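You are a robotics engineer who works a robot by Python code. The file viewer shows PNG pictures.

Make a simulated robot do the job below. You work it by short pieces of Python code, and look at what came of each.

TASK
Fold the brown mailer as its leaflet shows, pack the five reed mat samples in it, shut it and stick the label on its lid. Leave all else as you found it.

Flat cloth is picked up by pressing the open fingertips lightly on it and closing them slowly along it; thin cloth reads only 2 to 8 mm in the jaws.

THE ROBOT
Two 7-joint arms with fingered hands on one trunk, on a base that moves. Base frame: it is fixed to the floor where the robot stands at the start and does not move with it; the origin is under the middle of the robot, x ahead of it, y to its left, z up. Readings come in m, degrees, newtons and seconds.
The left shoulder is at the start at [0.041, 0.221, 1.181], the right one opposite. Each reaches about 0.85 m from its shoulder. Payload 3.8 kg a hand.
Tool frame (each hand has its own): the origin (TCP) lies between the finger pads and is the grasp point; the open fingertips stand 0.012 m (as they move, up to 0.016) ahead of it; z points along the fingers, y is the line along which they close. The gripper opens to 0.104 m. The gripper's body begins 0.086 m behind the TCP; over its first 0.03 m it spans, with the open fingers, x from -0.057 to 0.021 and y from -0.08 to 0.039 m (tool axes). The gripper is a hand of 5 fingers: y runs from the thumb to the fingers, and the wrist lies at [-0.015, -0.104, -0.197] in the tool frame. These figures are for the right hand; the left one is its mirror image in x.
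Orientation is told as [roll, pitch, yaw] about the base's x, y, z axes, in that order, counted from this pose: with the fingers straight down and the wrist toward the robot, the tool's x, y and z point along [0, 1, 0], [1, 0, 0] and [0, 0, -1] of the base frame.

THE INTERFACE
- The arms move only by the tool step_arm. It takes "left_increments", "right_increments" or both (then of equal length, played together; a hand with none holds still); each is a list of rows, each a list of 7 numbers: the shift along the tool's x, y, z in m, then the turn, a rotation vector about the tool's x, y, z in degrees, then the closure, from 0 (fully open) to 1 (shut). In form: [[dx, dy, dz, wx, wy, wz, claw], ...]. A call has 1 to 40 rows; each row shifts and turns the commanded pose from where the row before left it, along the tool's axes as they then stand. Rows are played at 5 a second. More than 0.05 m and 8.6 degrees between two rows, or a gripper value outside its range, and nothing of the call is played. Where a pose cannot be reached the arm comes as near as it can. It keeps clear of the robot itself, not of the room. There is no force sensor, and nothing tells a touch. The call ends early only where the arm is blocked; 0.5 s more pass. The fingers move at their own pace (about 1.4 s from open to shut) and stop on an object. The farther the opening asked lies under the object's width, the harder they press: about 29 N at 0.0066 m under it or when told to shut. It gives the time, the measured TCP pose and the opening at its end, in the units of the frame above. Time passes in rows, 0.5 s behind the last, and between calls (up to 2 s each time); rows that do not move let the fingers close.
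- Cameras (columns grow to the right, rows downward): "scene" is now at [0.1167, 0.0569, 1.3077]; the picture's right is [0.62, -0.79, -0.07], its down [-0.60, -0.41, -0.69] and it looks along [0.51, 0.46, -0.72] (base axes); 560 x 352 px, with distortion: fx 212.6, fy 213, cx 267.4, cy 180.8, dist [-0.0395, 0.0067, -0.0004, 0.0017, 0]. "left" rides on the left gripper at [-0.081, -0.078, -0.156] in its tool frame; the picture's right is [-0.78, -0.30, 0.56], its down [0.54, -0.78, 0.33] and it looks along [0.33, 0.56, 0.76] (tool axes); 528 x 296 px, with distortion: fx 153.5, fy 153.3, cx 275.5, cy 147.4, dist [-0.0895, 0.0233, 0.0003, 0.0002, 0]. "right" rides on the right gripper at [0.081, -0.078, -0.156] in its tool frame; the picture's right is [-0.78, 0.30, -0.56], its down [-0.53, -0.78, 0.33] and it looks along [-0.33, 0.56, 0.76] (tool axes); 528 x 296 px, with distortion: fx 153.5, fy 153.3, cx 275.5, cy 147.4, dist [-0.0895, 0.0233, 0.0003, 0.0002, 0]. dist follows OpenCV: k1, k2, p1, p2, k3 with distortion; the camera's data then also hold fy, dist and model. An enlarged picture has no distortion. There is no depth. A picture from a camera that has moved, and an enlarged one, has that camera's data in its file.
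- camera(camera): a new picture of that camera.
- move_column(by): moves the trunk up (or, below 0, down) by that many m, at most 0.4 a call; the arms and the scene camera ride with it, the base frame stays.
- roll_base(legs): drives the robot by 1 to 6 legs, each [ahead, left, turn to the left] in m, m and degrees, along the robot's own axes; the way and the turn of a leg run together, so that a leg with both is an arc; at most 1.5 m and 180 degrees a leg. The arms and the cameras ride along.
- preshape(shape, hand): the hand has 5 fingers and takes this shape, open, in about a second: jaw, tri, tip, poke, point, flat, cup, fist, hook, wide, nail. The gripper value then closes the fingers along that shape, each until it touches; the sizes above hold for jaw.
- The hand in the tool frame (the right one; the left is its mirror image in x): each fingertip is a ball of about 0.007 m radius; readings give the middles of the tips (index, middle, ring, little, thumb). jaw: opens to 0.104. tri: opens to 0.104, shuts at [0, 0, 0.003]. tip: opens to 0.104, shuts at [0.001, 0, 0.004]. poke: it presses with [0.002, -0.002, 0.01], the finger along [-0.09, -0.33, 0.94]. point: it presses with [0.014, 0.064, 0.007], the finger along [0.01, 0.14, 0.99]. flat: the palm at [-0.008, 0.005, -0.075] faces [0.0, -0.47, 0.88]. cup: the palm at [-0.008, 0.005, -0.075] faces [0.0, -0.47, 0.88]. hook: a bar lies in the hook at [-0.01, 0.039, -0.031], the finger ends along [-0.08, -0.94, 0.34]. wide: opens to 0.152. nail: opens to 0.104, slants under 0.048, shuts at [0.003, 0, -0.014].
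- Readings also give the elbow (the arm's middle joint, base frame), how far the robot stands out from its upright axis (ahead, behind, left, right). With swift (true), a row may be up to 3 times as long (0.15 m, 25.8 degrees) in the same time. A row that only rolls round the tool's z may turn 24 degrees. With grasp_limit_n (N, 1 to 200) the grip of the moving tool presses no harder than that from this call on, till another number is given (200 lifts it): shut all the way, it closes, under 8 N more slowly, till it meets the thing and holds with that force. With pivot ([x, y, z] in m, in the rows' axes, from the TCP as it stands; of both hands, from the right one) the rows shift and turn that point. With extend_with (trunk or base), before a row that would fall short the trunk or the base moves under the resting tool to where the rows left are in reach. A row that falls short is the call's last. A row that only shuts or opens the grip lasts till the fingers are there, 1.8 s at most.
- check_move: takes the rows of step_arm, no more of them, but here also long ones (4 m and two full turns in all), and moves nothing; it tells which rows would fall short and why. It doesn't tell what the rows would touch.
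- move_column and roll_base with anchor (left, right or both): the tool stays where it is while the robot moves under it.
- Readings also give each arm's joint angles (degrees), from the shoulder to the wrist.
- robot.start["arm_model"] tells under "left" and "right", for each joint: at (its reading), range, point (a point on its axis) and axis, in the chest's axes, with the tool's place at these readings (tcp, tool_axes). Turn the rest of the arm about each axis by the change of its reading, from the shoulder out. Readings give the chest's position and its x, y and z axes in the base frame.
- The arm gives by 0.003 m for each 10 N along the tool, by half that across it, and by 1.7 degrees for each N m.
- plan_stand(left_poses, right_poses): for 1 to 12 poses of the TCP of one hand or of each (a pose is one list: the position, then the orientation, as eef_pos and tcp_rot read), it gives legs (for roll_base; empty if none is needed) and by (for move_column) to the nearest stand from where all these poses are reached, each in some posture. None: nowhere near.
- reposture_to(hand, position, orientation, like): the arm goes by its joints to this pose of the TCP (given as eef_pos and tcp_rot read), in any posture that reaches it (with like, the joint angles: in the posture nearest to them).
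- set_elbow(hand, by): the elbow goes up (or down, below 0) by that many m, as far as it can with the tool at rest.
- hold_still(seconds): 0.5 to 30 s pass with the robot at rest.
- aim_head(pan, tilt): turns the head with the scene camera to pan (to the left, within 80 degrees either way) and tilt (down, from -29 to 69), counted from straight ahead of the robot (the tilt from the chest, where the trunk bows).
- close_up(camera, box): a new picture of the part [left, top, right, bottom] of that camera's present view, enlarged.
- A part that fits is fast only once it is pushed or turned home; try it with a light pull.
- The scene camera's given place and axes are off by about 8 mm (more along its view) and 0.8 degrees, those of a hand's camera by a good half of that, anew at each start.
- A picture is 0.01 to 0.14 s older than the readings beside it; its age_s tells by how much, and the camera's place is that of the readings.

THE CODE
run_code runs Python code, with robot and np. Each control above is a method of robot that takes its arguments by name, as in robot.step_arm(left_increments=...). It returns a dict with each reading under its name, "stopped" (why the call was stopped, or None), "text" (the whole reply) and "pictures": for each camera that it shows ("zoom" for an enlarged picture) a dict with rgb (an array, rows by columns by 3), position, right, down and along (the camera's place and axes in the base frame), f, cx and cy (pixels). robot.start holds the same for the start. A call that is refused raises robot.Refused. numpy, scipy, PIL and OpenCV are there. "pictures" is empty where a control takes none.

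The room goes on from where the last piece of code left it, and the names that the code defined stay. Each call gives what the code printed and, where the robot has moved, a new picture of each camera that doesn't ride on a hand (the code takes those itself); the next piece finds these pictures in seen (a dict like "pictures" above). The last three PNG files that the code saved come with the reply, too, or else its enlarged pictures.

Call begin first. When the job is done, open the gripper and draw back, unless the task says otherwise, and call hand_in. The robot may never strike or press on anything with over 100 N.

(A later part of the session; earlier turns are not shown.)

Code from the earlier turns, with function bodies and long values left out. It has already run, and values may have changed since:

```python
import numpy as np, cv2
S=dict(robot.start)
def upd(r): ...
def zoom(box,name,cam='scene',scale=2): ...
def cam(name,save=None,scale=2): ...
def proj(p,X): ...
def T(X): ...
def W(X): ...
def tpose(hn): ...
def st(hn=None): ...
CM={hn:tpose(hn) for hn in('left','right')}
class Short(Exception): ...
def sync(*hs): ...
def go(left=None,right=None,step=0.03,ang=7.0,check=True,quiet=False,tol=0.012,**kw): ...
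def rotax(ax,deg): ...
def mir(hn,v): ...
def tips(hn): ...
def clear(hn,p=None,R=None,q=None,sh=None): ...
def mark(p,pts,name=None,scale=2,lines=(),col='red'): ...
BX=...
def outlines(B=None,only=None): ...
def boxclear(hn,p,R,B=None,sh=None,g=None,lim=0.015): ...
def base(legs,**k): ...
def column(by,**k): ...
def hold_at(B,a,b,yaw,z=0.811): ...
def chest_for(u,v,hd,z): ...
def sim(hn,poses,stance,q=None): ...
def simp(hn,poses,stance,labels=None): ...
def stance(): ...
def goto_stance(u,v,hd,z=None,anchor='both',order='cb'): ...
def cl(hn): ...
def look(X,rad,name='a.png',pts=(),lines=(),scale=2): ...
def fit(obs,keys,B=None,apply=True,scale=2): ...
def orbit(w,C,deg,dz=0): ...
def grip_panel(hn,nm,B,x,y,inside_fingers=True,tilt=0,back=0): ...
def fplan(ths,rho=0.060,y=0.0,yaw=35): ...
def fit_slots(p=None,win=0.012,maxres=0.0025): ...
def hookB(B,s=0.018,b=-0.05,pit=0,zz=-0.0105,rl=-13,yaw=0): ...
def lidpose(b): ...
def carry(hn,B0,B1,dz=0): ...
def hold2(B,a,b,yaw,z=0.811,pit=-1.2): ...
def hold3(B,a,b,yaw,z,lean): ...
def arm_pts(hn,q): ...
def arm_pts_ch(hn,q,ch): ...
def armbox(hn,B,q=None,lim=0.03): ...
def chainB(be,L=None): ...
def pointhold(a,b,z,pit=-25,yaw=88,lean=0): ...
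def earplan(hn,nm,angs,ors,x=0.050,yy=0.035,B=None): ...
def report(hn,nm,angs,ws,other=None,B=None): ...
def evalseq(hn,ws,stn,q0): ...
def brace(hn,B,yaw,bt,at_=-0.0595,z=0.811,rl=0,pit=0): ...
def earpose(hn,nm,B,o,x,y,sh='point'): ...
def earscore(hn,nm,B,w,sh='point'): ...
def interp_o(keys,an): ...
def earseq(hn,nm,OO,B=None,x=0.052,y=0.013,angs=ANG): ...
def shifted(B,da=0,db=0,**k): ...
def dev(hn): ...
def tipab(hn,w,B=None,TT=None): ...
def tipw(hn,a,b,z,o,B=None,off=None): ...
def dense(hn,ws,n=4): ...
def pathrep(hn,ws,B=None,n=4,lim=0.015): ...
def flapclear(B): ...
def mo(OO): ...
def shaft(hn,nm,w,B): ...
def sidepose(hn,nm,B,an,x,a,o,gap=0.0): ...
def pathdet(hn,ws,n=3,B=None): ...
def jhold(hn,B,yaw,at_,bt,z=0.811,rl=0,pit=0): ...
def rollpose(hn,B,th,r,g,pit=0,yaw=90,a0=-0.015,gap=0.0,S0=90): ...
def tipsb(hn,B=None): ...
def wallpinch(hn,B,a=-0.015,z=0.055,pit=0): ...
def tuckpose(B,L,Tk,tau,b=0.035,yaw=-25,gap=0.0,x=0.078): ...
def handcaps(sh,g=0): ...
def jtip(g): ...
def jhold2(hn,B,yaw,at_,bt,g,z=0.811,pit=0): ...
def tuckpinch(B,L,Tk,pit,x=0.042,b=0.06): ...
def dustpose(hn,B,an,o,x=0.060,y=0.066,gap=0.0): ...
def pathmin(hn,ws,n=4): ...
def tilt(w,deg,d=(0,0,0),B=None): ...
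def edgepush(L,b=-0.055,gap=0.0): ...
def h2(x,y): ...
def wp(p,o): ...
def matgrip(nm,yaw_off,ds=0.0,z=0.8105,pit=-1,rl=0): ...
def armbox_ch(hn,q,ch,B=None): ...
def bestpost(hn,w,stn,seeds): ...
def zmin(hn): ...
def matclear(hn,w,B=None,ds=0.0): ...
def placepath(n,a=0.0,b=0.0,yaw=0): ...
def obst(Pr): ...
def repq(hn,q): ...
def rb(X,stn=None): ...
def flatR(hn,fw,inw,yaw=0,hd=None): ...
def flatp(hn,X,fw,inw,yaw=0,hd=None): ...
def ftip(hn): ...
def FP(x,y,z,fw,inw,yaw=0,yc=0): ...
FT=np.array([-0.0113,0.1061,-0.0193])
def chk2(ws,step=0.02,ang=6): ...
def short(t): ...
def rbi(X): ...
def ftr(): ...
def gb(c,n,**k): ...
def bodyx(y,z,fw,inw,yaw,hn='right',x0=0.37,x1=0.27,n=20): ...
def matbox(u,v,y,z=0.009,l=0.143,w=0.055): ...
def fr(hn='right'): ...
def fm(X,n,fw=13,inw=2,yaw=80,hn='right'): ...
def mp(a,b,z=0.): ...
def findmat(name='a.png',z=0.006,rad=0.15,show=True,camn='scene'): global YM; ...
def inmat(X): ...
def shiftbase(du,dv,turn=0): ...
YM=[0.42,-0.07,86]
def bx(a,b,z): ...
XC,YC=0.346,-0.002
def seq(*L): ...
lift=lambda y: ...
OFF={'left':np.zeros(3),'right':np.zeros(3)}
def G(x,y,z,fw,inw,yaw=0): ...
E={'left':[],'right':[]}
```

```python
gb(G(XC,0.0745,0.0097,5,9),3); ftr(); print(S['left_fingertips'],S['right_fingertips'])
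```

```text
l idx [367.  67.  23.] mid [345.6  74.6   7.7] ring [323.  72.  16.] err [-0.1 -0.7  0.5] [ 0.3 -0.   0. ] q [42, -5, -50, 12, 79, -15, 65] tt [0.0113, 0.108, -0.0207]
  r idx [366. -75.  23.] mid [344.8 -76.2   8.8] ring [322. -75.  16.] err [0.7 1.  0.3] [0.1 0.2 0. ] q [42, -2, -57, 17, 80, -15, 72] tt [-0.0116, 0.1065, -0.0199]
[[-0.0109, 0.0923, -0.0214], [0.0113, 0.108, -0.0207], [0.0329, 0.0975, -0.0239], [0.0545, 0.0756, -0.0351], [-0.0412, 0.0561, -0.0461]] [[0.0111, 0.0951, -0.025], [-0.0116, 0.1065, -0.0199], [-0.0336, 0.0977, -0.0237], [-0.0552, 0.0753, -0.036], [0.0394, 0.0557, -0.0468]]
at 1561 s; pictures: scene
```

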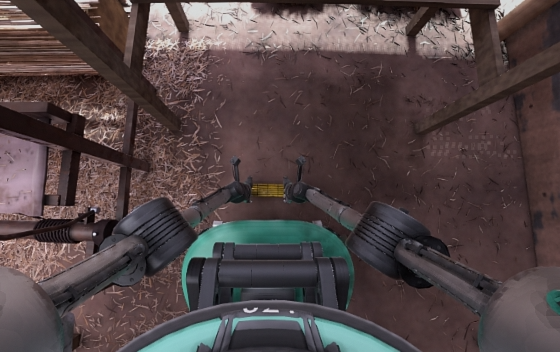

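```python
L=[(G(XC,0.074,0.014,5,10.5),2),(G(XC+0.004,0.0735,0.026,5,17),4),(G(XC+0.012,0.0735,0.05,5,28),4)]
s=seq(*L)
try: go(left=s['left'],right=s['right'],quiet=True)
except Short as e: print(e)
ftr()
m=(tips('left')[1]+tips('right')[1])/2
pz=look(m,0.11,'a.png',pts=[tips('right')[1],tips('left')[1]])
pl=cam('left','b.png'); pr=cam('right','c.png')
```

```text
l idx [379.  70.  65.] mid [358.1  72.6  48.5] ring [336.  75.  56.] err [0.4 0.3 0. ] [ 0.4  0.1 -0.2] q [33, 12, -41, 38, 96, -34, 49] tt [0.0113, 0.1059, -0.0191]
  r idx [379. -82.  62.] mid [357.8 -78.2  47.7] ring [335. -79.  55.] err [ 1.8 -1.6 -1.1] [-0.2  0.1  0.1] q [34, 12, -43, 38, 99, -34, 48] tt [-0.0116, 0.1065, -0.0199]
at 1564 s; pictures: scene, a.png, b.png, c.png
```

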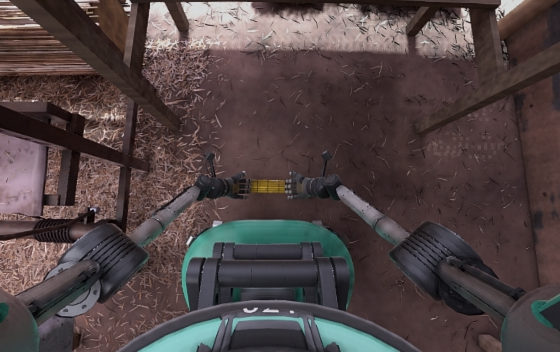

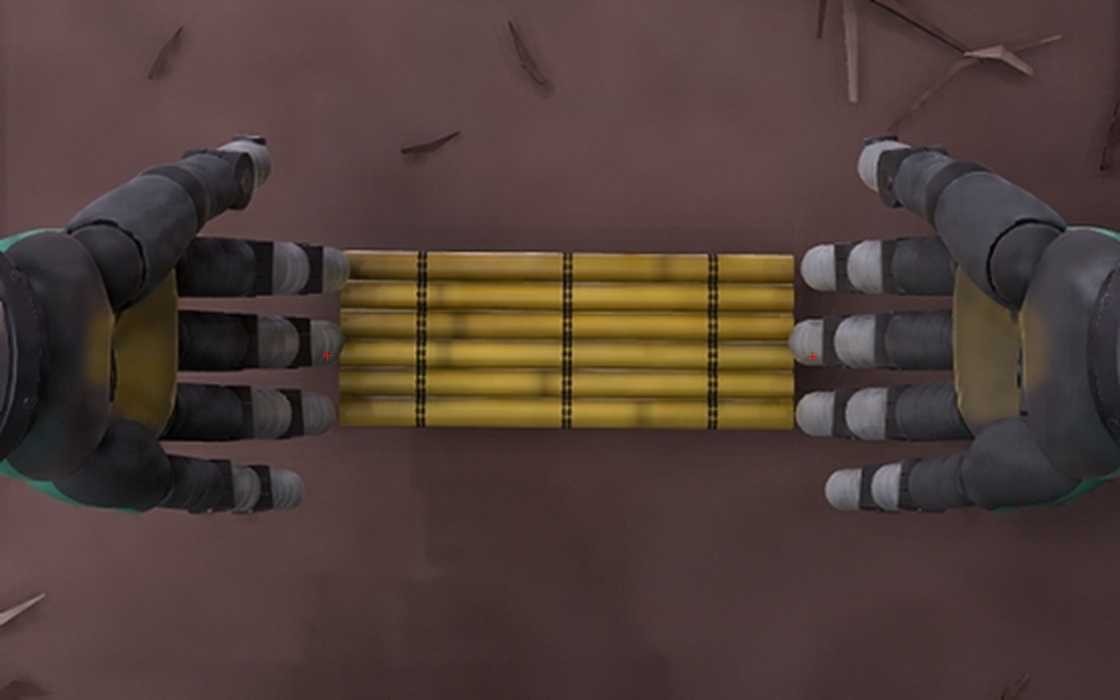

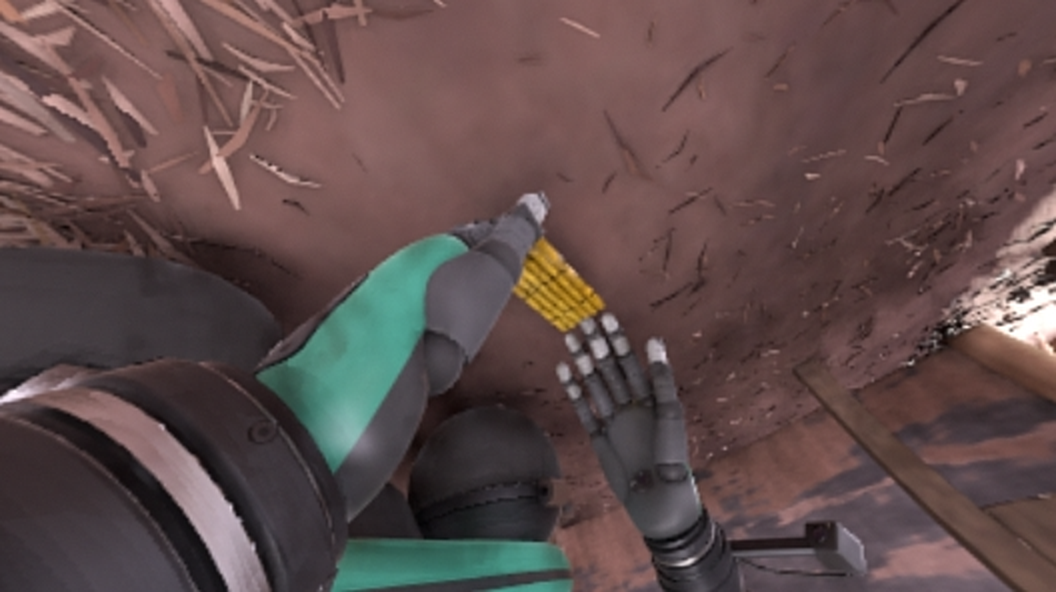

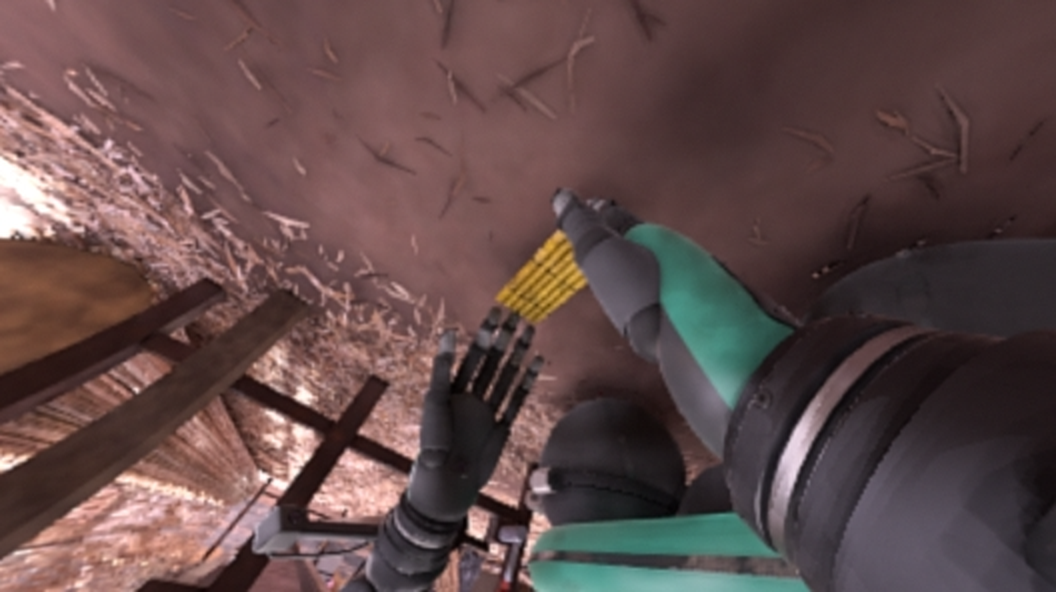

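```python
def hzoom(cn,X,half=26,name='a.png',pts=(),lines=()):
    p=cam(cn); c=proj(p,W(np.array([X])))[0]; hw=half*528/296
    b=[float(np.clip(c[0]-hw,0,528-2*hw)),float(np.clip(c[1]-half,0,296-2*half))]; b+= [b[0]+2*hw,b[1]+2*half]
    z=zoom([int(round(x)) for x in b],None,cam=cn); mark(z,pts,name,2,lines); return z
z1=hzoom('left',tips('right')[1],name='a.png',pts=[tips('right')[1]])
z2=hzoom('right',tips('left')[1],name='b.png',pts=[tips('left')[1]])
ftr()
```

```text
l idx [379.  70.  65.] mid [358.1  72.6  48.5] ring [336.  75.  56.] err [0.4 0.3 0. ] [ 0.4  0.1 -0.2] q [33, 12, -41, 38, 96, -34, 49] tt [0.0113, 0.1059, -0.0191]
  r idx [379. -82.  62.] mid [357.8 -78.2  47.7] ring [335. -79.  55.] err [ 1.8 -1.6 -1.1] [-0.2  0.1  0.1] q [34, 12, -43, 38, 99, -34, 48] tt [-0.0116, 0.1065, -0.0199]
at 1564 s; pictures: a.png, b.png
```

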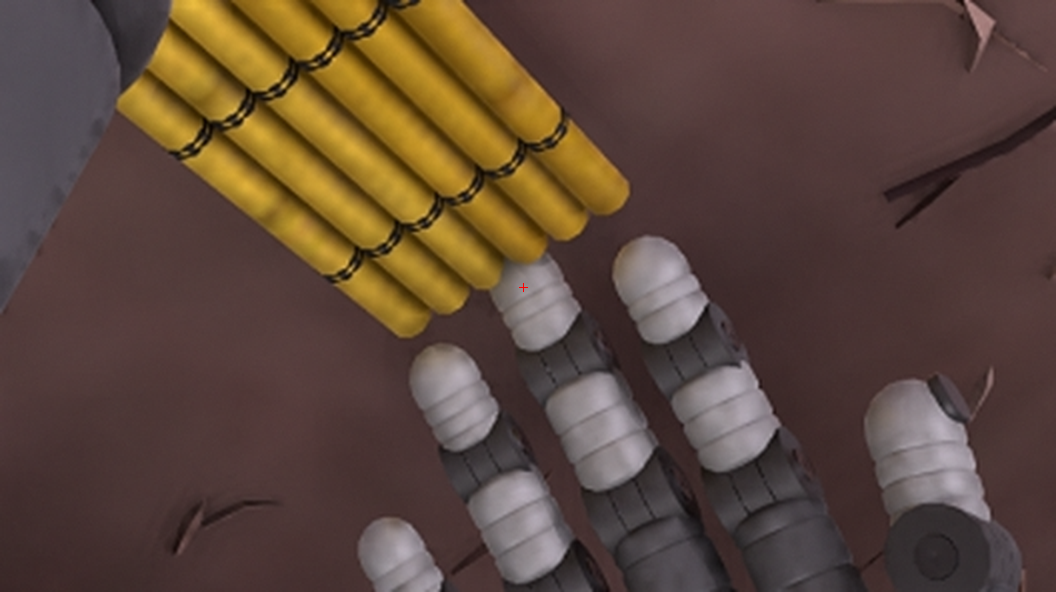

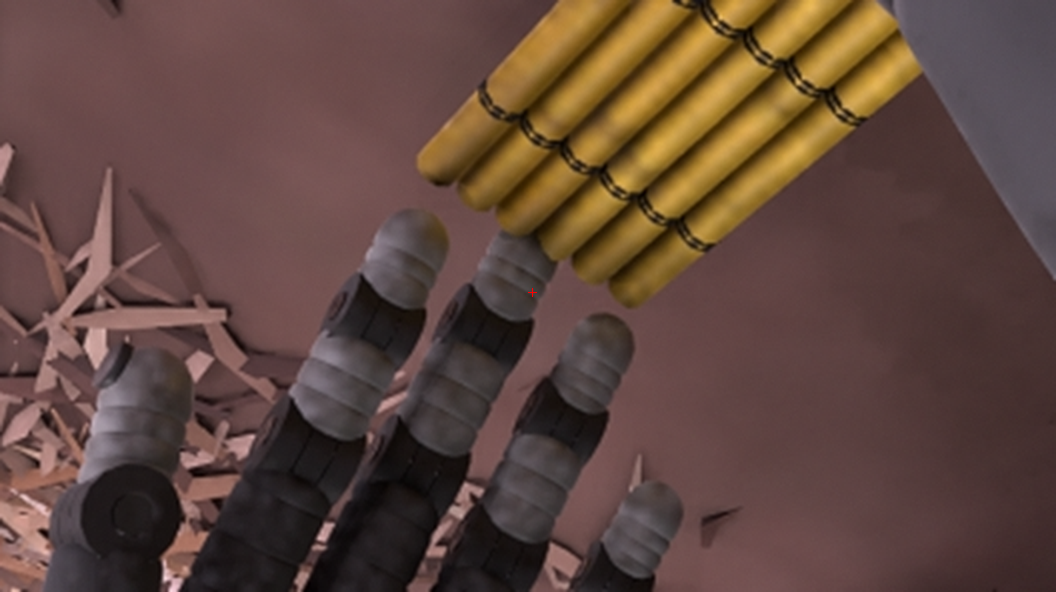

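```python
gb(G(XC+0.025,0.0735,0.095,5,42),6); ftr()
def ymask(z):
    im=z['rgb'].astype(float); r,g,b=im[...,0],im[...,1],im[...,2]; return ((r-b>35)&(g-b>25)&(r>g)).astype(np.float32)
def boxof(cn,X,half=26):
    p=cam(cn); c=proj(p,W(np.array([X])))[0]; hw=half*528/296
    b=[float(np.clip(c[0]-hw,0,528-2*hw)),float(np.clip(c[1]-half,0,296-2*half))]; b+= [b[0]+2*hw,b[1]+2*half]; return [int(round(x)) for x in b]
BL_=boxof('left',tips('right')[1]); BR_=boxof('right',tips('left')[1])
def shots(): return zoom(BL_,None,cam='left'),zoom(BR_,None,cam='right')
def drift(A,B):
    for a,b in zip(A,B):
        ga=cv2.cvtColor(a['rgb'],cv2.COLOR_RGB2GRAY).astype(np.float32); gb_=cv2.cvtColor(b['rgb'],cv2.COLOR_RGB2GRAY).astype(np.float32)
        m=cv2.dilate(ymask(a),np.ones((9,9))).astype(np.uint8); Wm=np.eye(2,3,dtype=np.float32)
        try:
            _,Wm=cv2.findTransformECC(ga,gb_,Wm,cv2.MOTION_TRANSLATION,(3,60,1e-5),m,5); print('  shift px',Wm[:,2].round(2),'mm/px',round(300/a['f'],3))
        except Exception as e: print('ecc fail')
A0=shots(); upd(robot.hold_still(seconds=4)); A1=shots(); drift(A0,A1); ftr()
mark(A1[0],[tips('right')[1]],'a.png'); mark(A1[1],[tips('left')[1]],'b.png')
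```

```text
l idx [393.  77. 107.] mid [372.2  73.1  93. ] ring [350.  77. 100.] err [ 1.5  0.6 -0.4] [ 0.5 -0.  -0.2] q [33, 16, -36, 40, 109, -50, 39] tt [0.0113, 0.1059, -0.0191]
  r idx [393. -86. 106.] mid [372.5 -77.8  93.9] ring [349. -82. 100.] err [ 2.3 -1.9 -0.4] [-0.5 -0.1 -0.1] q [32, 16, -35, 40, 108, -50, 38] tt [-0.0108, 0.1059, -0.0185]
  shift px [ 0.85 -1.02] mm/px 0.348
  shift px [-0.05  1.39] mm/px 0.348
  l idx [393.  74. 108.] mid [372.   74.5  93.9] ring [349.  77. 100.] err [1.3 1.  0. ] [ 0.5  0.1 -0.2] q [33, 16, -36, 40, 109, -50, 39] tt [0.0109, 0.1054, -0.0201]
  r idx [394. -85. 106.] mid [373.8 -77.5  94. ] ring [349. -81. 100.] err [ 2.5 -1.4 -0.4] [-0.4 -0.3 -0.2] q [32, 16, -35, 40, 108, -50, 38] tt [-0.0099, 0.1058, -0.0188]
at 1570 s; pictures: scene, a.png, b.png
```

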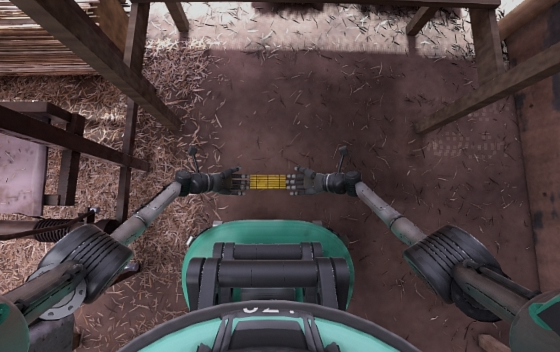

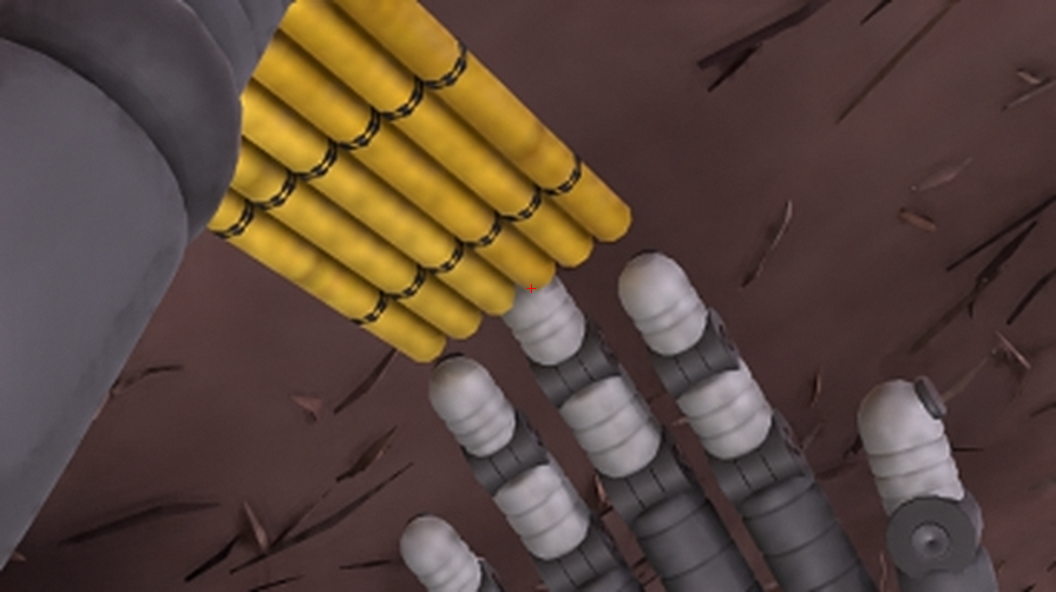

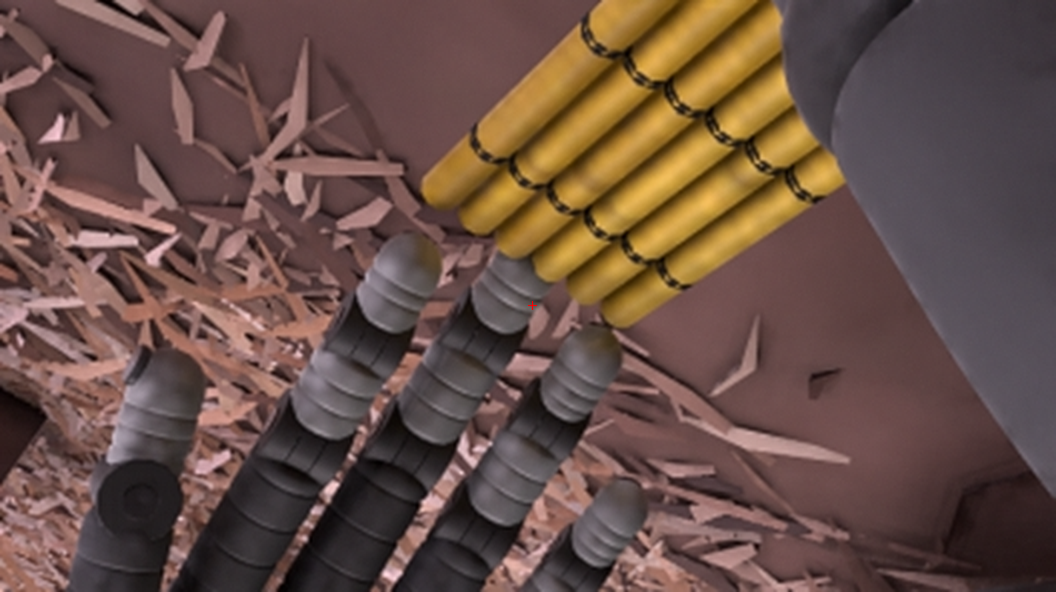

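```python
def ride(fn):
    """base/column move with the arms riding; keeps my book of the commanded poses in robot axes"""
    h0=stance()[2]; C={hn:(rbi(CM[hn][0]),rotax([0,0,1],-h0)@CM[hn][1]) for hn in CM}; m0=np.mean([rbi(tpose(hn)[0]) for hn in CM],0)
    r=fn(); d=np.mean([rbi(tpose(hn)[0]) for hn in CM],0)-m0; d[1]=0; h1=stance()[2]
    for hn in C: CM[hn]=(rb(C[hn][0]+d),rotax([0,0,1],h1)@C[hn][1])
    print('ride d',d.round(4)); return d
def gap(): return round(float(np.linalg.norm(tips('left')[1]-tips('right')[1]))*1000,1)
ride(lambda:base([[0,0.05,0]])); ftr(); print(gap())
ride(lambda:column(0.03)); ftr(); print(gap())
A2=shots(); drift(A1,A2); mark(A2[0],[tips('right')[1]],'a.png'); mark(A2[1],[tips('left')[1]],'b.png')
```

```text
base None [ 0.046 -0.041  0.   ] 0.3
ride d [0.0013 0.     0.0006]
  l idx [396.  78. 108.] mid [373.2  77.1  92.7] ring [351.  80. 100.] err [ 1.2  3.6 -0.4] [ 0.4  0.  -0.2] q [33, 16, -36, 40, 109, -50, 39] tt [0.0111, 0.1066, -0.0203]
  r idx [395. -80. 107.] mid [374.8 -73.   93.3] ring [350. -76. 101.] err [2.5 4.1 0.1] [-0.5 -0.1 -0.2] q [32, 16, -35, 40, 108, -50, 38] tt [-0.01, 0.1075, -0.0198]
150.1
col None [ 0.148 -0.037  0.929] [-0.03, 0.426]
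ride d [0.0006 0.     0.0287]
  l idx [396.  79. 137.] mid [374.3  76.9 123.7] ring [351.  81. 129.] err [ 1.1  4.4 -0.3] [0.6 0.1 0. ] q [34, 4, -5, 24, 81, -59, 32] tt [0.0105, 0.1046, -0.0188]
  r idx [395. -81. 136.] mid [375.1 -73.7 123.6] ring [351. -77. 130.] err [ 2.6  3.3 -0. ] [-0.9 -0.  -0.1] q [33, 6, -8, 26, 84, -58, 34] tt [-0.0102, 0.106, -0.0187]
150.6
  shift px [0.93 2.71] mm/px 0.348
  shift px [-0.74  3.11] mm/px 0.348
at 1573 s; pictures: scene, a.png, b.png
```

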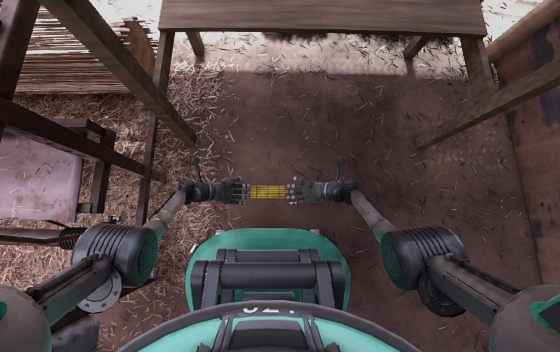

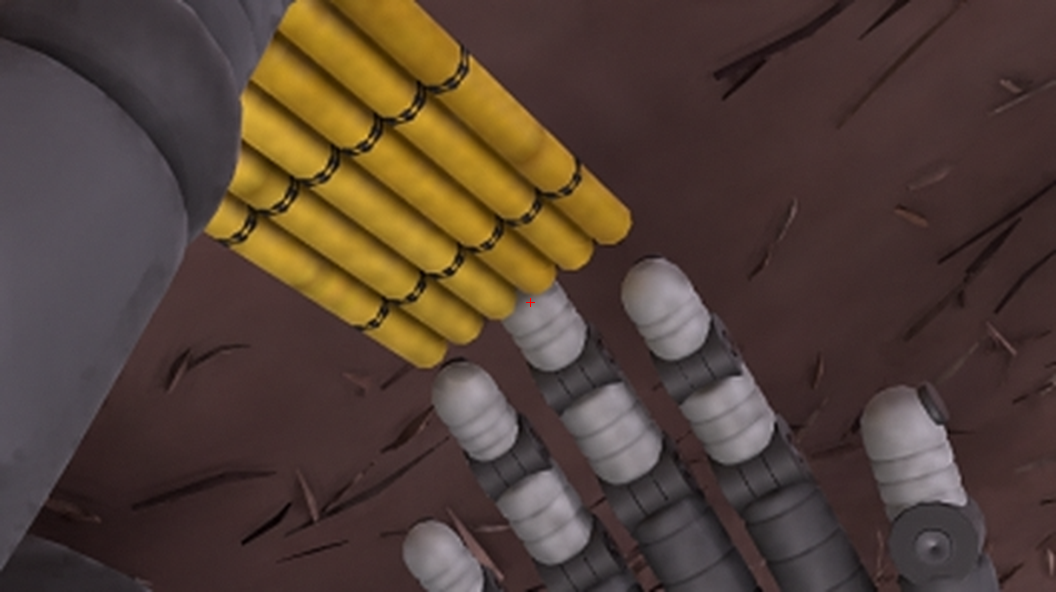

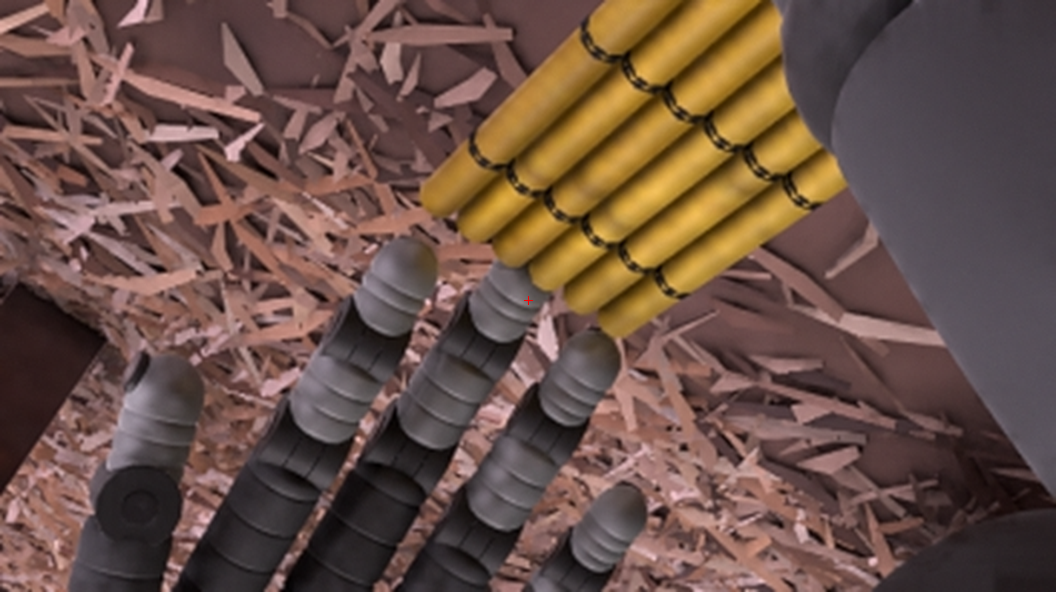

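```python
def rel(d,n,**k):
    d=rotax([0,0,1],stance()[2])@np.array(d,float)
    return go(left=[(CM['left'][0]+d,CM['left'][1],0,n)],right=[(CM['right'][0]+d,CM['right'][1],0,n)],quiet=True,**k)
rel([0.035,0,0.26],14); ftr(); print(gap()); st(); print(S['stands out'])
for hn in CM: print(hn,{k:float(v) for k,v in clear(hn)[2].items() if v<0.15})
A3=shots(); drift(A2,A3); mark(A3[0],[tips('right')[1]],'a.png'); mark(A3[1],[tips('left')[1]],'b.png')
```

```text
l idx [430.  81. 398.] mid [409.3  81.1 384.2] ring [386.  79. 392.] err [0.7 2.  2.4] [ 1.1  0.1 -0.2] q [6, 24, -10, 111, 71, -69, 95] tt [0.0099, 0.1069, -0.0245]
  r idx [428. -80. 396.] mid [407.7 -72.2 384. ] ring [384. -75. 390.] err [ 0.6  5.1 -0. ] [-0.9  0.1 -0.2] q [5, 23, -8, 111, 72, -70, 94] tt [-0.0104, 0.1055, -0.0191]
153.3
left T [0.4587 0.0195 0.4918] [-101.7   86.2   -8.3] w 0.0 q [6, 24, -10, 111, 71, -69, 95] el [0.11 0.3  0.65] t 1576.6
right T [ 0.4582 -0.0938  0.4903] [104.4  86.2  11.2] w 0.0 q [5, 23, -8, 111, 72, -70, 94] el [ 0.11 -0.37  0.65] t 1576.6
[0.466, 0.355, 0.403, 0.4]
left {'frame': 0.07, 'legs': 0.108}
right {'trestle': 0.065}
  shift px [-6.27 -4.29] mm/px 0.348
  shift px [-2.04 -1.88] mm/px 0.348
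at 1577 s; pictures: scene, a.png, b.png
```

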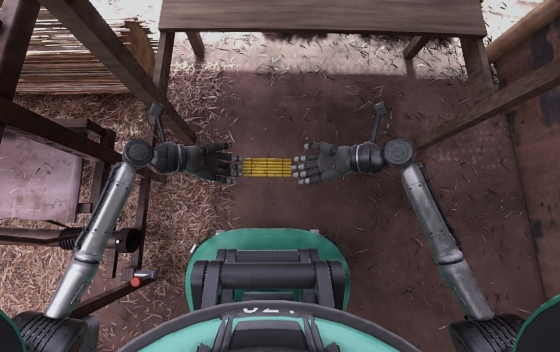

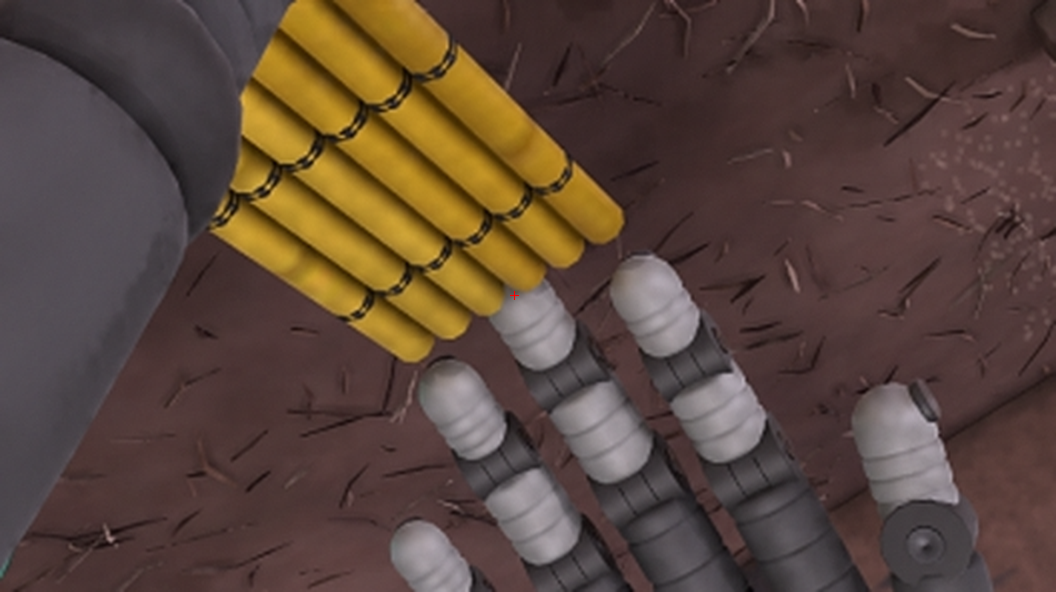

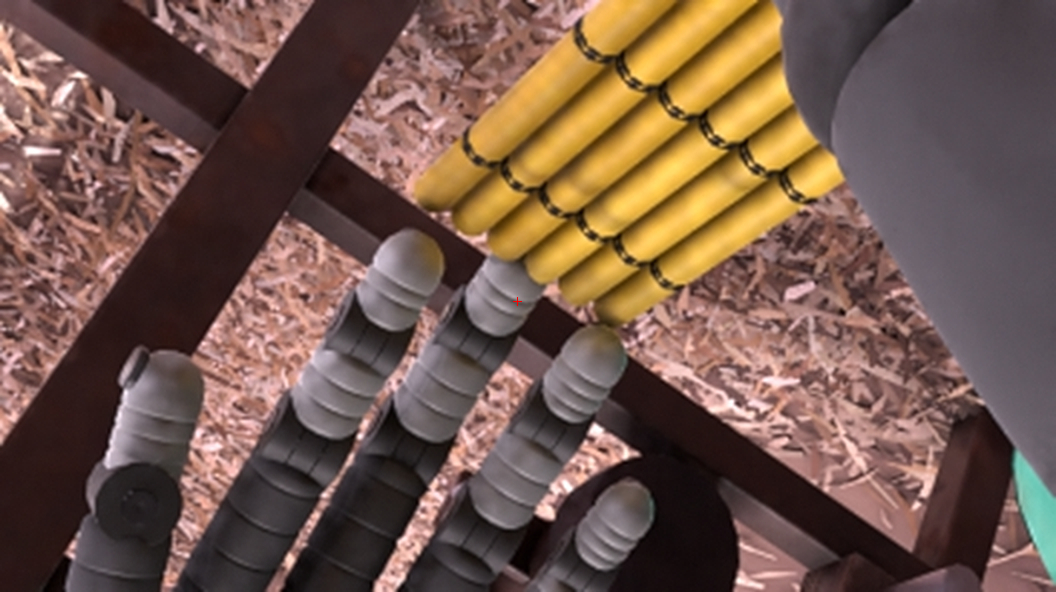

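```python
ride(lambda:column(0.30)); ftr(); print(gap()); st(); print(S['stands out'])
A4=shots(); drift(A3,A4); mark(A4[0],[tips('right')[1]],'a.png'); mark(A4[1],[tips('left')[1]],'b.png')
```

```text
col None [ 0.029 -0.038  1.259] [-0.33, 0.126]
ride d [0.0004 0.     0.2992]
  l idx [430.  77. 698.] mid [410.4  76.5 681.7] ring [386.  79. 690.] err [0.4 1.5 0.8] [ 1.3 -0.2 -0. ] q [6, 18, -15, 80, 74, -70, 87] tt [0.0096, 0.1071, -0.0201]
  r idx [429. -80. 697.] mid [408.6 -71.9 684.6] ring [385. -76. 691.] err [1.  4.9 1.6] [-1.1 -0.3 -0.4] q [5, 19, -15, 81, 74, -70, 87] tt [-0.011, 0.1058, -0.0183]
148.5
left T [0.4588 0.019  0.7894] [-98.7  86.   -5.2] w 0.0 q [6, 18, -15, 80, 74, -70, 87] el [0.11 0.27 0.98] t 1580.9
right T [ 0.4589 -0.094   0.7911] [100.7  85.9   7.4] w 0.0 q [5, 19, -15, 81, 74, -70, 87] el [ 0.11 -0.35  0.98] t 1580.9
[0.466, 0.355, 0.372, 0.373]
  shift px [5.37 3.45] mm/px 0.348
  shift px [ 2.17 -3.08] mm/px 0.348
at 1581 s; pictures: scene, a.png, b.png
```

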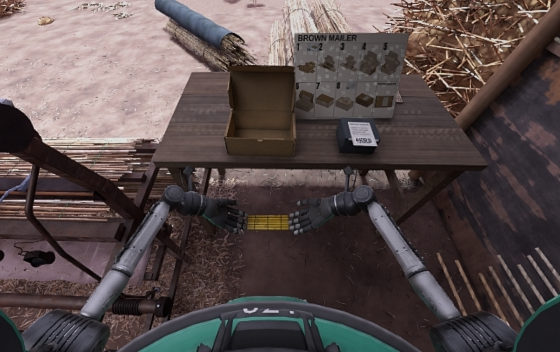

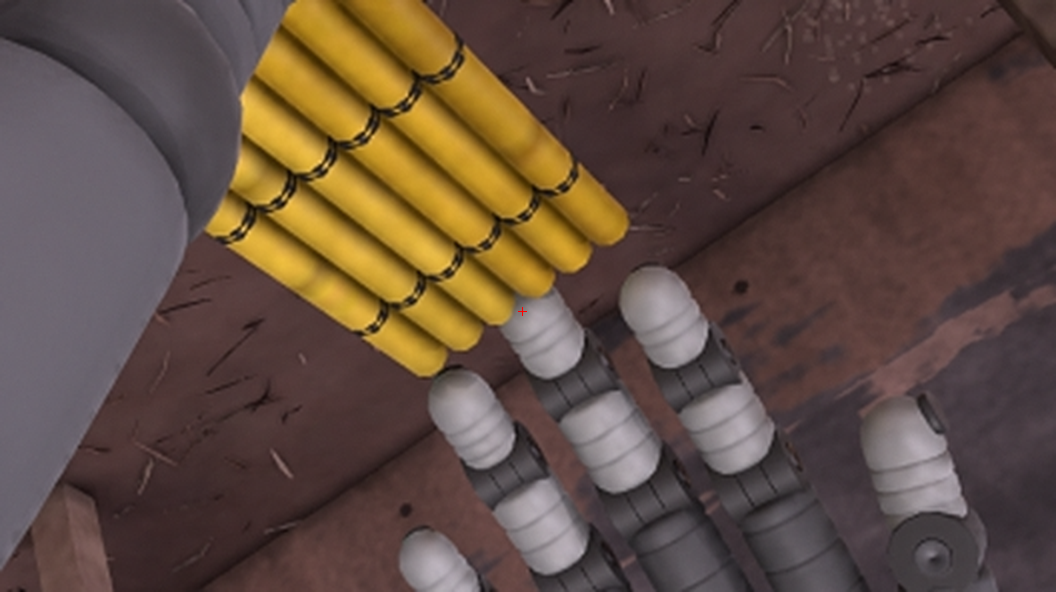

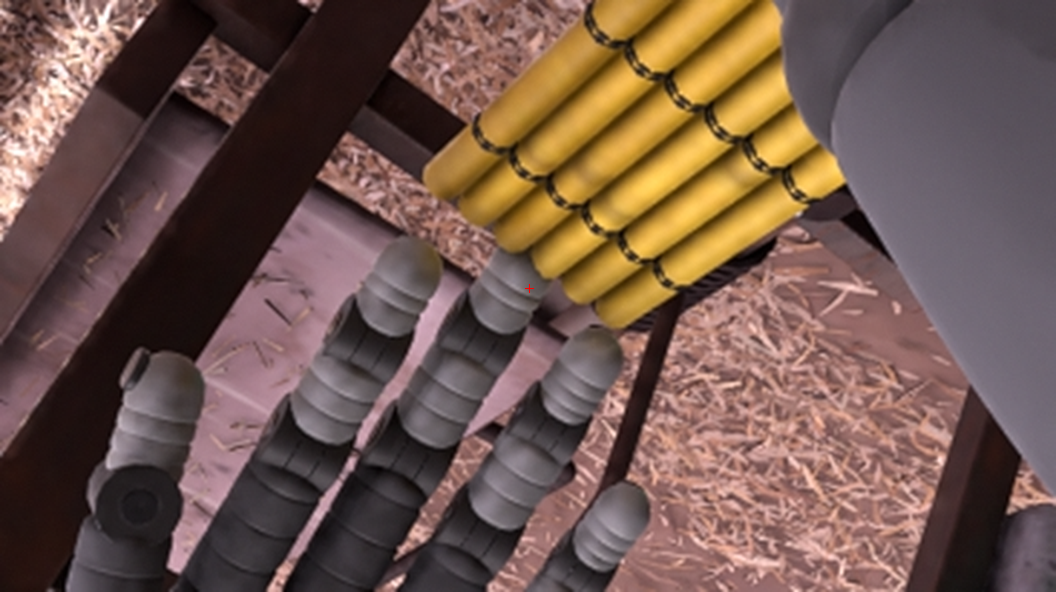

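```python
pz=look([0.74,-0.01,0.9],0.22,'a.png',lines=outlines(BX))
res=[]
for a in(-0.02,-0.005,0.01,0.025):
  for fw in(5,15,25,35):
    for inw in(5,10,15,20):
      for yaw in(0,20,40,60,-20):
        last=None
        for z in(0.90,0.88,0.865,0.85,0.84,0.83,0.82):
            m=99;kk=None
            for hn,s in(('left',1),('right',-1)):
                w=flatp(hn,bx(a,s*0.0755,z),fw,inw,yaw,hd=BX['yaw']); o=boxclear(hn,*w,BX,sh='flat',lim=0.03); o.pop('base',None)
                for k,v in o.items():
                    if v[0]<m: m,kk=v[0],k
            if m<4: break
            last=(z,-m,a,fw,inw,yaw,kk)
        if last: res.append(last)
for r in sorted(res)[:25]: print(r)
```

```text
(0.82, -5, 0.025, 25, 5, 20, 'SL2')
(0.83, -8, 0.01, 25, 5, -20, 'F')
(0.83, -8, 0.01, 25, 5, 20, 'F')
(0.83, -6, 0.01, 25, 5, 0, 'F')
(0.83, -6, 0.01, 25, 10, 0, 'F')
(0.83, -5, 0.01, 25, 15, 0, 'F')
(0.83, -4, -0.005, 15, 15, 0, 'F')
(0.84, -8, 0.025, 35, 5, 20, 'F')
(0.84, -7, 0.025, 35, 5, 0, 'F')
(0.84, -6, 0.025, 35, 10, 0, 'F')
(0.84, -5, 0.01, 25, 10, 20, 'SL3')
(0.84, -5, 0.025, 25, 10, 20, 'SL3')
(0.84, -5, 0.025, 35, 5, -20, 'DL')
(0.84, -5, 0.025, 35, 15, 0, 'F')
(0.84, -4, 0.025, 35, 10, 20, 'SL2')
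(0.85, -7, 0.025, 25, 5, 0, 'Tk')
(0.85, -5, -0.005, 15, 5, -20, 'Tk')
(0.85, -5, -0.005, 15, 10, 20, 'Tk')
(0.85, -5, -0.005, 15, 15, 20, 'Tk')
(0.85, -5, 0.01, 5, 5, 20, 'Tk')
(0.85, -4, -0.005, 15, 5, 20, 'Tk')
(0.85, -4, 0.01, 25, 15, 20, 'SL2')
(0.865, -10, 0.01, 15, 5, 20, 'Tk')
(0.865, -8, -0.005, 15, 5, 0, 'F')
(0.865, -8, -0.005, 15, 10, 0, 'F')
at 1581 s; pictures: a.png
```

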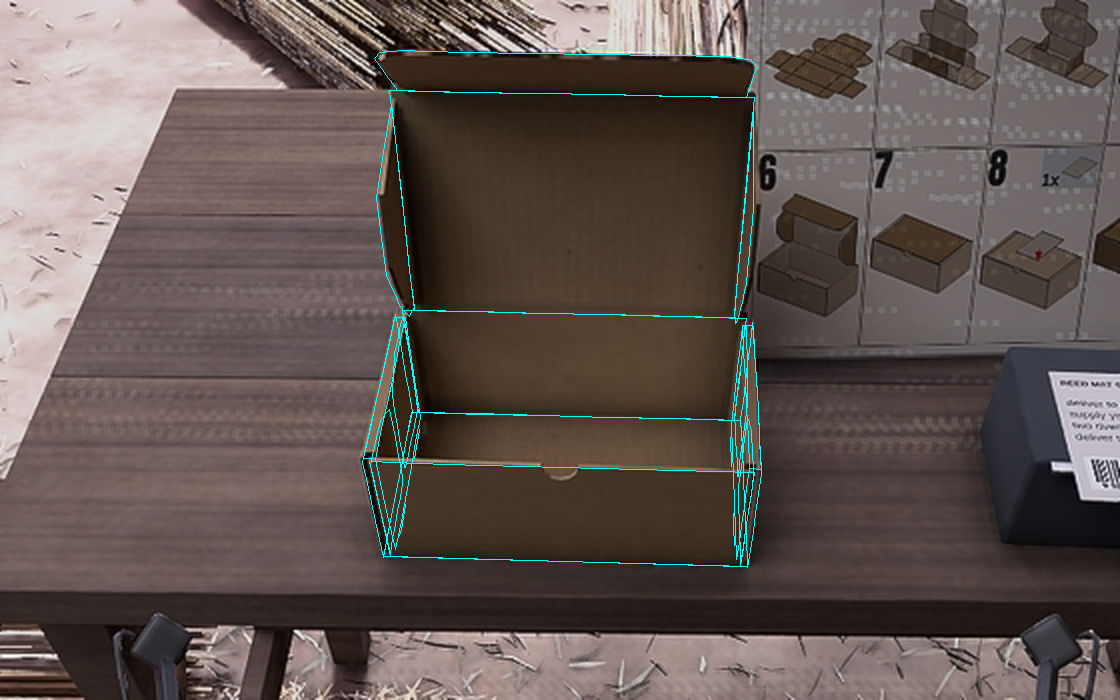

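```python
def cmtip(hn): return CM[hn][0]+CM[hn][1]@mir(hn,FT)
sepv=rbi(cmtip('left'))-rbi(cmtip('right')); print(sepv)
def H(X,fw,inw,hd=None,extra=0):
    hd=stance()[2] if hd is None else hd; d=rotax([0,0,1],hd)@(sepv+[0,extra,0])/2
    return {'left':flatp('left',np.array(X)+d,fw,inw,0,hd),'right':flatp('right',np.array(X)-d,fw,inw,0,hd)}
c=H(rb([0.45,0.012,0.92]),15,42)
for hn in c: pathrep(hn,[(*c[hn],0,14)],BX)
gb(c,14); ftr(); print(gap()); st()
A5=shots(); drift(A4,A5); mark(A5[0],[tips('right')[1]],'a.png'); mark(A5[1],[tips('left')[1]],'b.png')
```

```text
[ 0.0011  0.1474 -0.0009]
left {} q [9, 26, -7, 116, 73, -78, 119] emax 0.0001
right {} q [9, 24, -9, 116, 70, -78, 121] emax 0.0001
  l idx [470.  92. 940.] mid [450.8  85.  925. ] ring [427.  88. 927.] err [ 0.2 -0.4  3.1] [ 0.9  0.1 -0. ] q [10, 26, -7, 116, 72, -79, 120] tt [0.011, 0.104, -0.0172]
  r idx [468. -66. 937.] mid [450.6 -65.  918.1] ring [425. -57. 925.] err [-0.6  6.7  1. ] [-0.9 -0.3 -0.1] q [10, 23, -10, 117, 68, -78, 122] tt [-0.0095, 0.1099, -0.0274]
150.2
left T [0.4891 0.0312 1.0297] [-99.2  78.7   0.9] w 0.0 q [10, 26, -7, 116, 72, -79, 120] el [0.13 0.31 1.  ] t 1584.5
right T [ 0.4878 -0.0779  1.0285] [99.2 78.3 -0.4] w 0.0 q [10, 23, -10, 117, 68, -78, 122] el [ 0.13 -0.37  0.99] t 1584.5
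  shift px [2.66 0.58] mm/px 0.348
  shift px [-2.9  -6.52] mm/px 0.348
at 1585 s; pictures: scene, a.png, b.png
```

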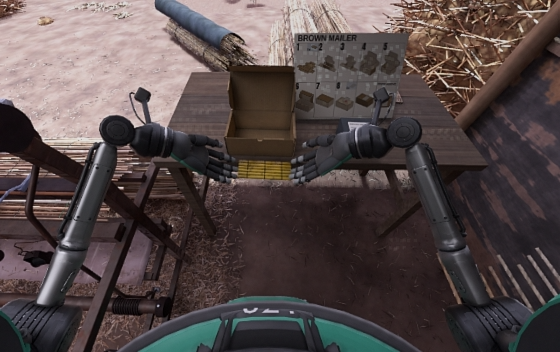

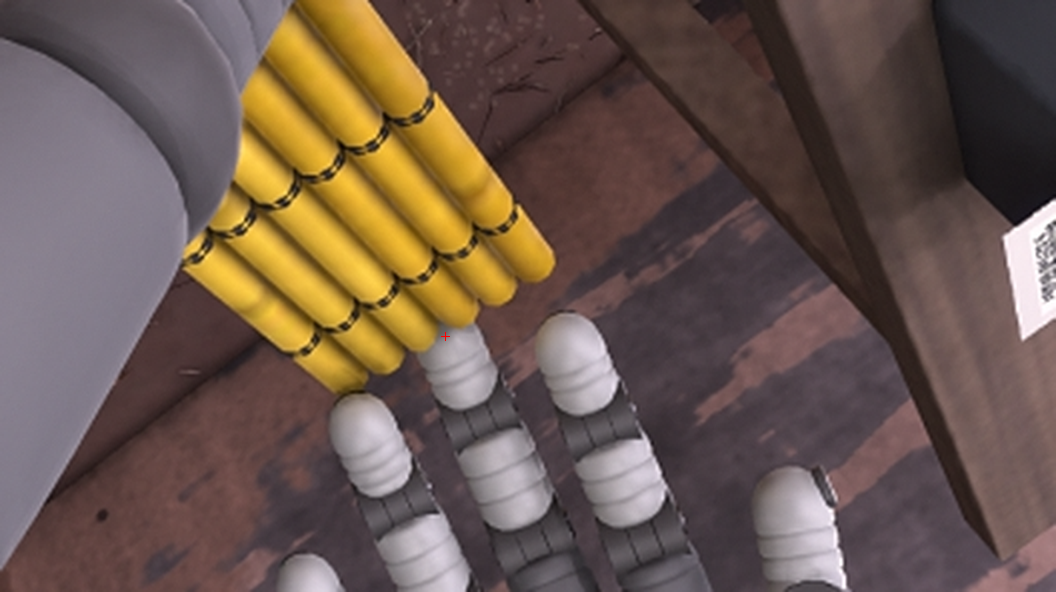

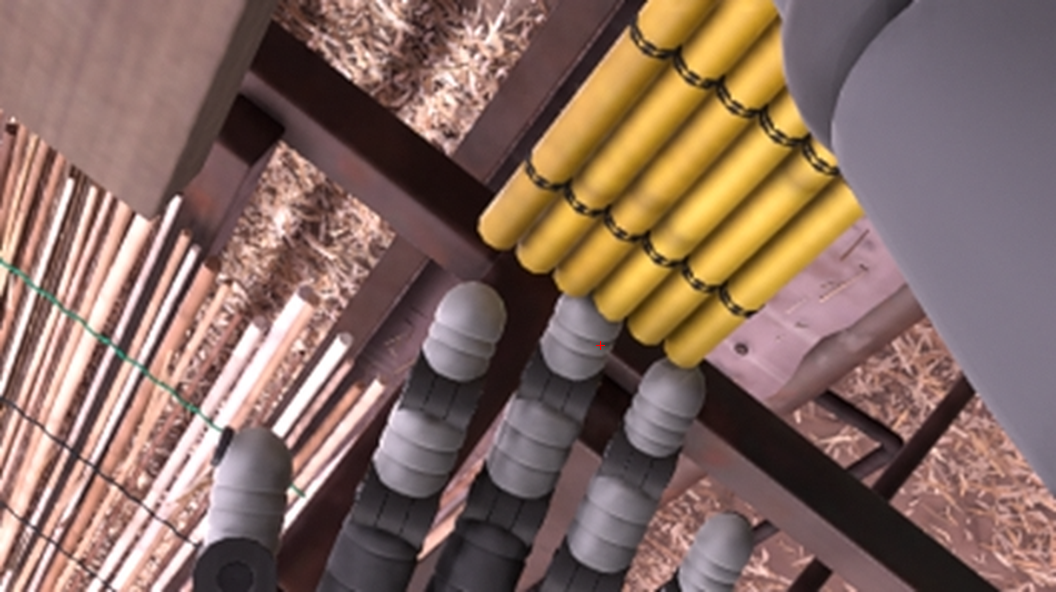

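```python
ride(lambda:base([[0.188,0.014,0]])); ftr(); print(gap()); st()
m=(tips('left')[1]+tips('right')[1])/2; mc=(cmtip('left')+cmtip('right'))/2; print(m,mc)
OFFC=m-mc
ws=[(H(bx(-0.035,0,0.912)-OFFC,20,25,BX['yaw']),5),(H(bx(0.0,0,0.895)-OFFC,25,16,BX['yaw']),5),(H(bx(0.01,0,0.87)-OFFC,25,13,BX['yaw']),3),(H(bx(0.01,0,0.832)-OFFC,25,12,BX['yaw']),4)]
s=seq(*ws)
for hn in s: pathrep(hn,[(w[0]+OFFC,*w[1:]) for w in s[hn]],BX)
print(short(chk2(s)[1]))
pz=look([0.72,-0.01,0.9],0.22,'a.png',lines=outlines(BX))
```

```text
base None [ 0.23  -0.024  0.   ] 0.3
ride d [0.0008 0.     0.0012]
  l idx [470.  93. 942.] mid [452.1  87.9 924.1] ring [428.  89. 928.] err [ 0.1 -0.6  2.6] [ 1.5 -0.1 -0. ] q [10, 26, -7, 116, 72, -80, 120] tt [0.0107, 0.1059, -0.0192]
  r idx [469. -71. 939.] mid [451.  -62.7 922.9] ring [427. -62. 927.] err [-0.5  3.   1.5] [-1.5 -0.5 -0.3] q [10, 24, -10, 117, 68, -78, 122] tt [-0.0108, 0.1069, -0.0203]
150.6
left T [0.6738 0.0474 1.0304] [-96.3  78.5   3.7] w 0.0 q [10, 26, -7, 116, 72, -80, 120] el [0.32 0.32 1.  ] t 1589.1
right T [ 0.6728 -0.0652  1.0302] [96.2 78.1 -3.5] w 0.0 q [10, 24, -10, 117, 68, -78, 122] el [ 0.32 -0.36  1.  ] t 1589.1
[ 0.6811 -0.0094  0.9235] [ 0.6803 -0.01    0.9212]
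left {'DL': (5, 1.5), 'F': (7, 4.0), 'table': (23, 4.0), 'SL2': (14, 4.0), 'SL3': (13, 4.0)} q [20, 23, -32, 106, 35, -73, 125] emax 0.0002
right {'DR': (6, 1.5), 'F': (6, 4.0), 'table': (24, 4.0), 'SR2': (14, 4.0), 'SR3': (13, 4.0)} q [20, 20, -34, 107, 29, -73, 132] emax 0.0002
every row is in reach
at 1590 s; pictures: scene, a.png
```

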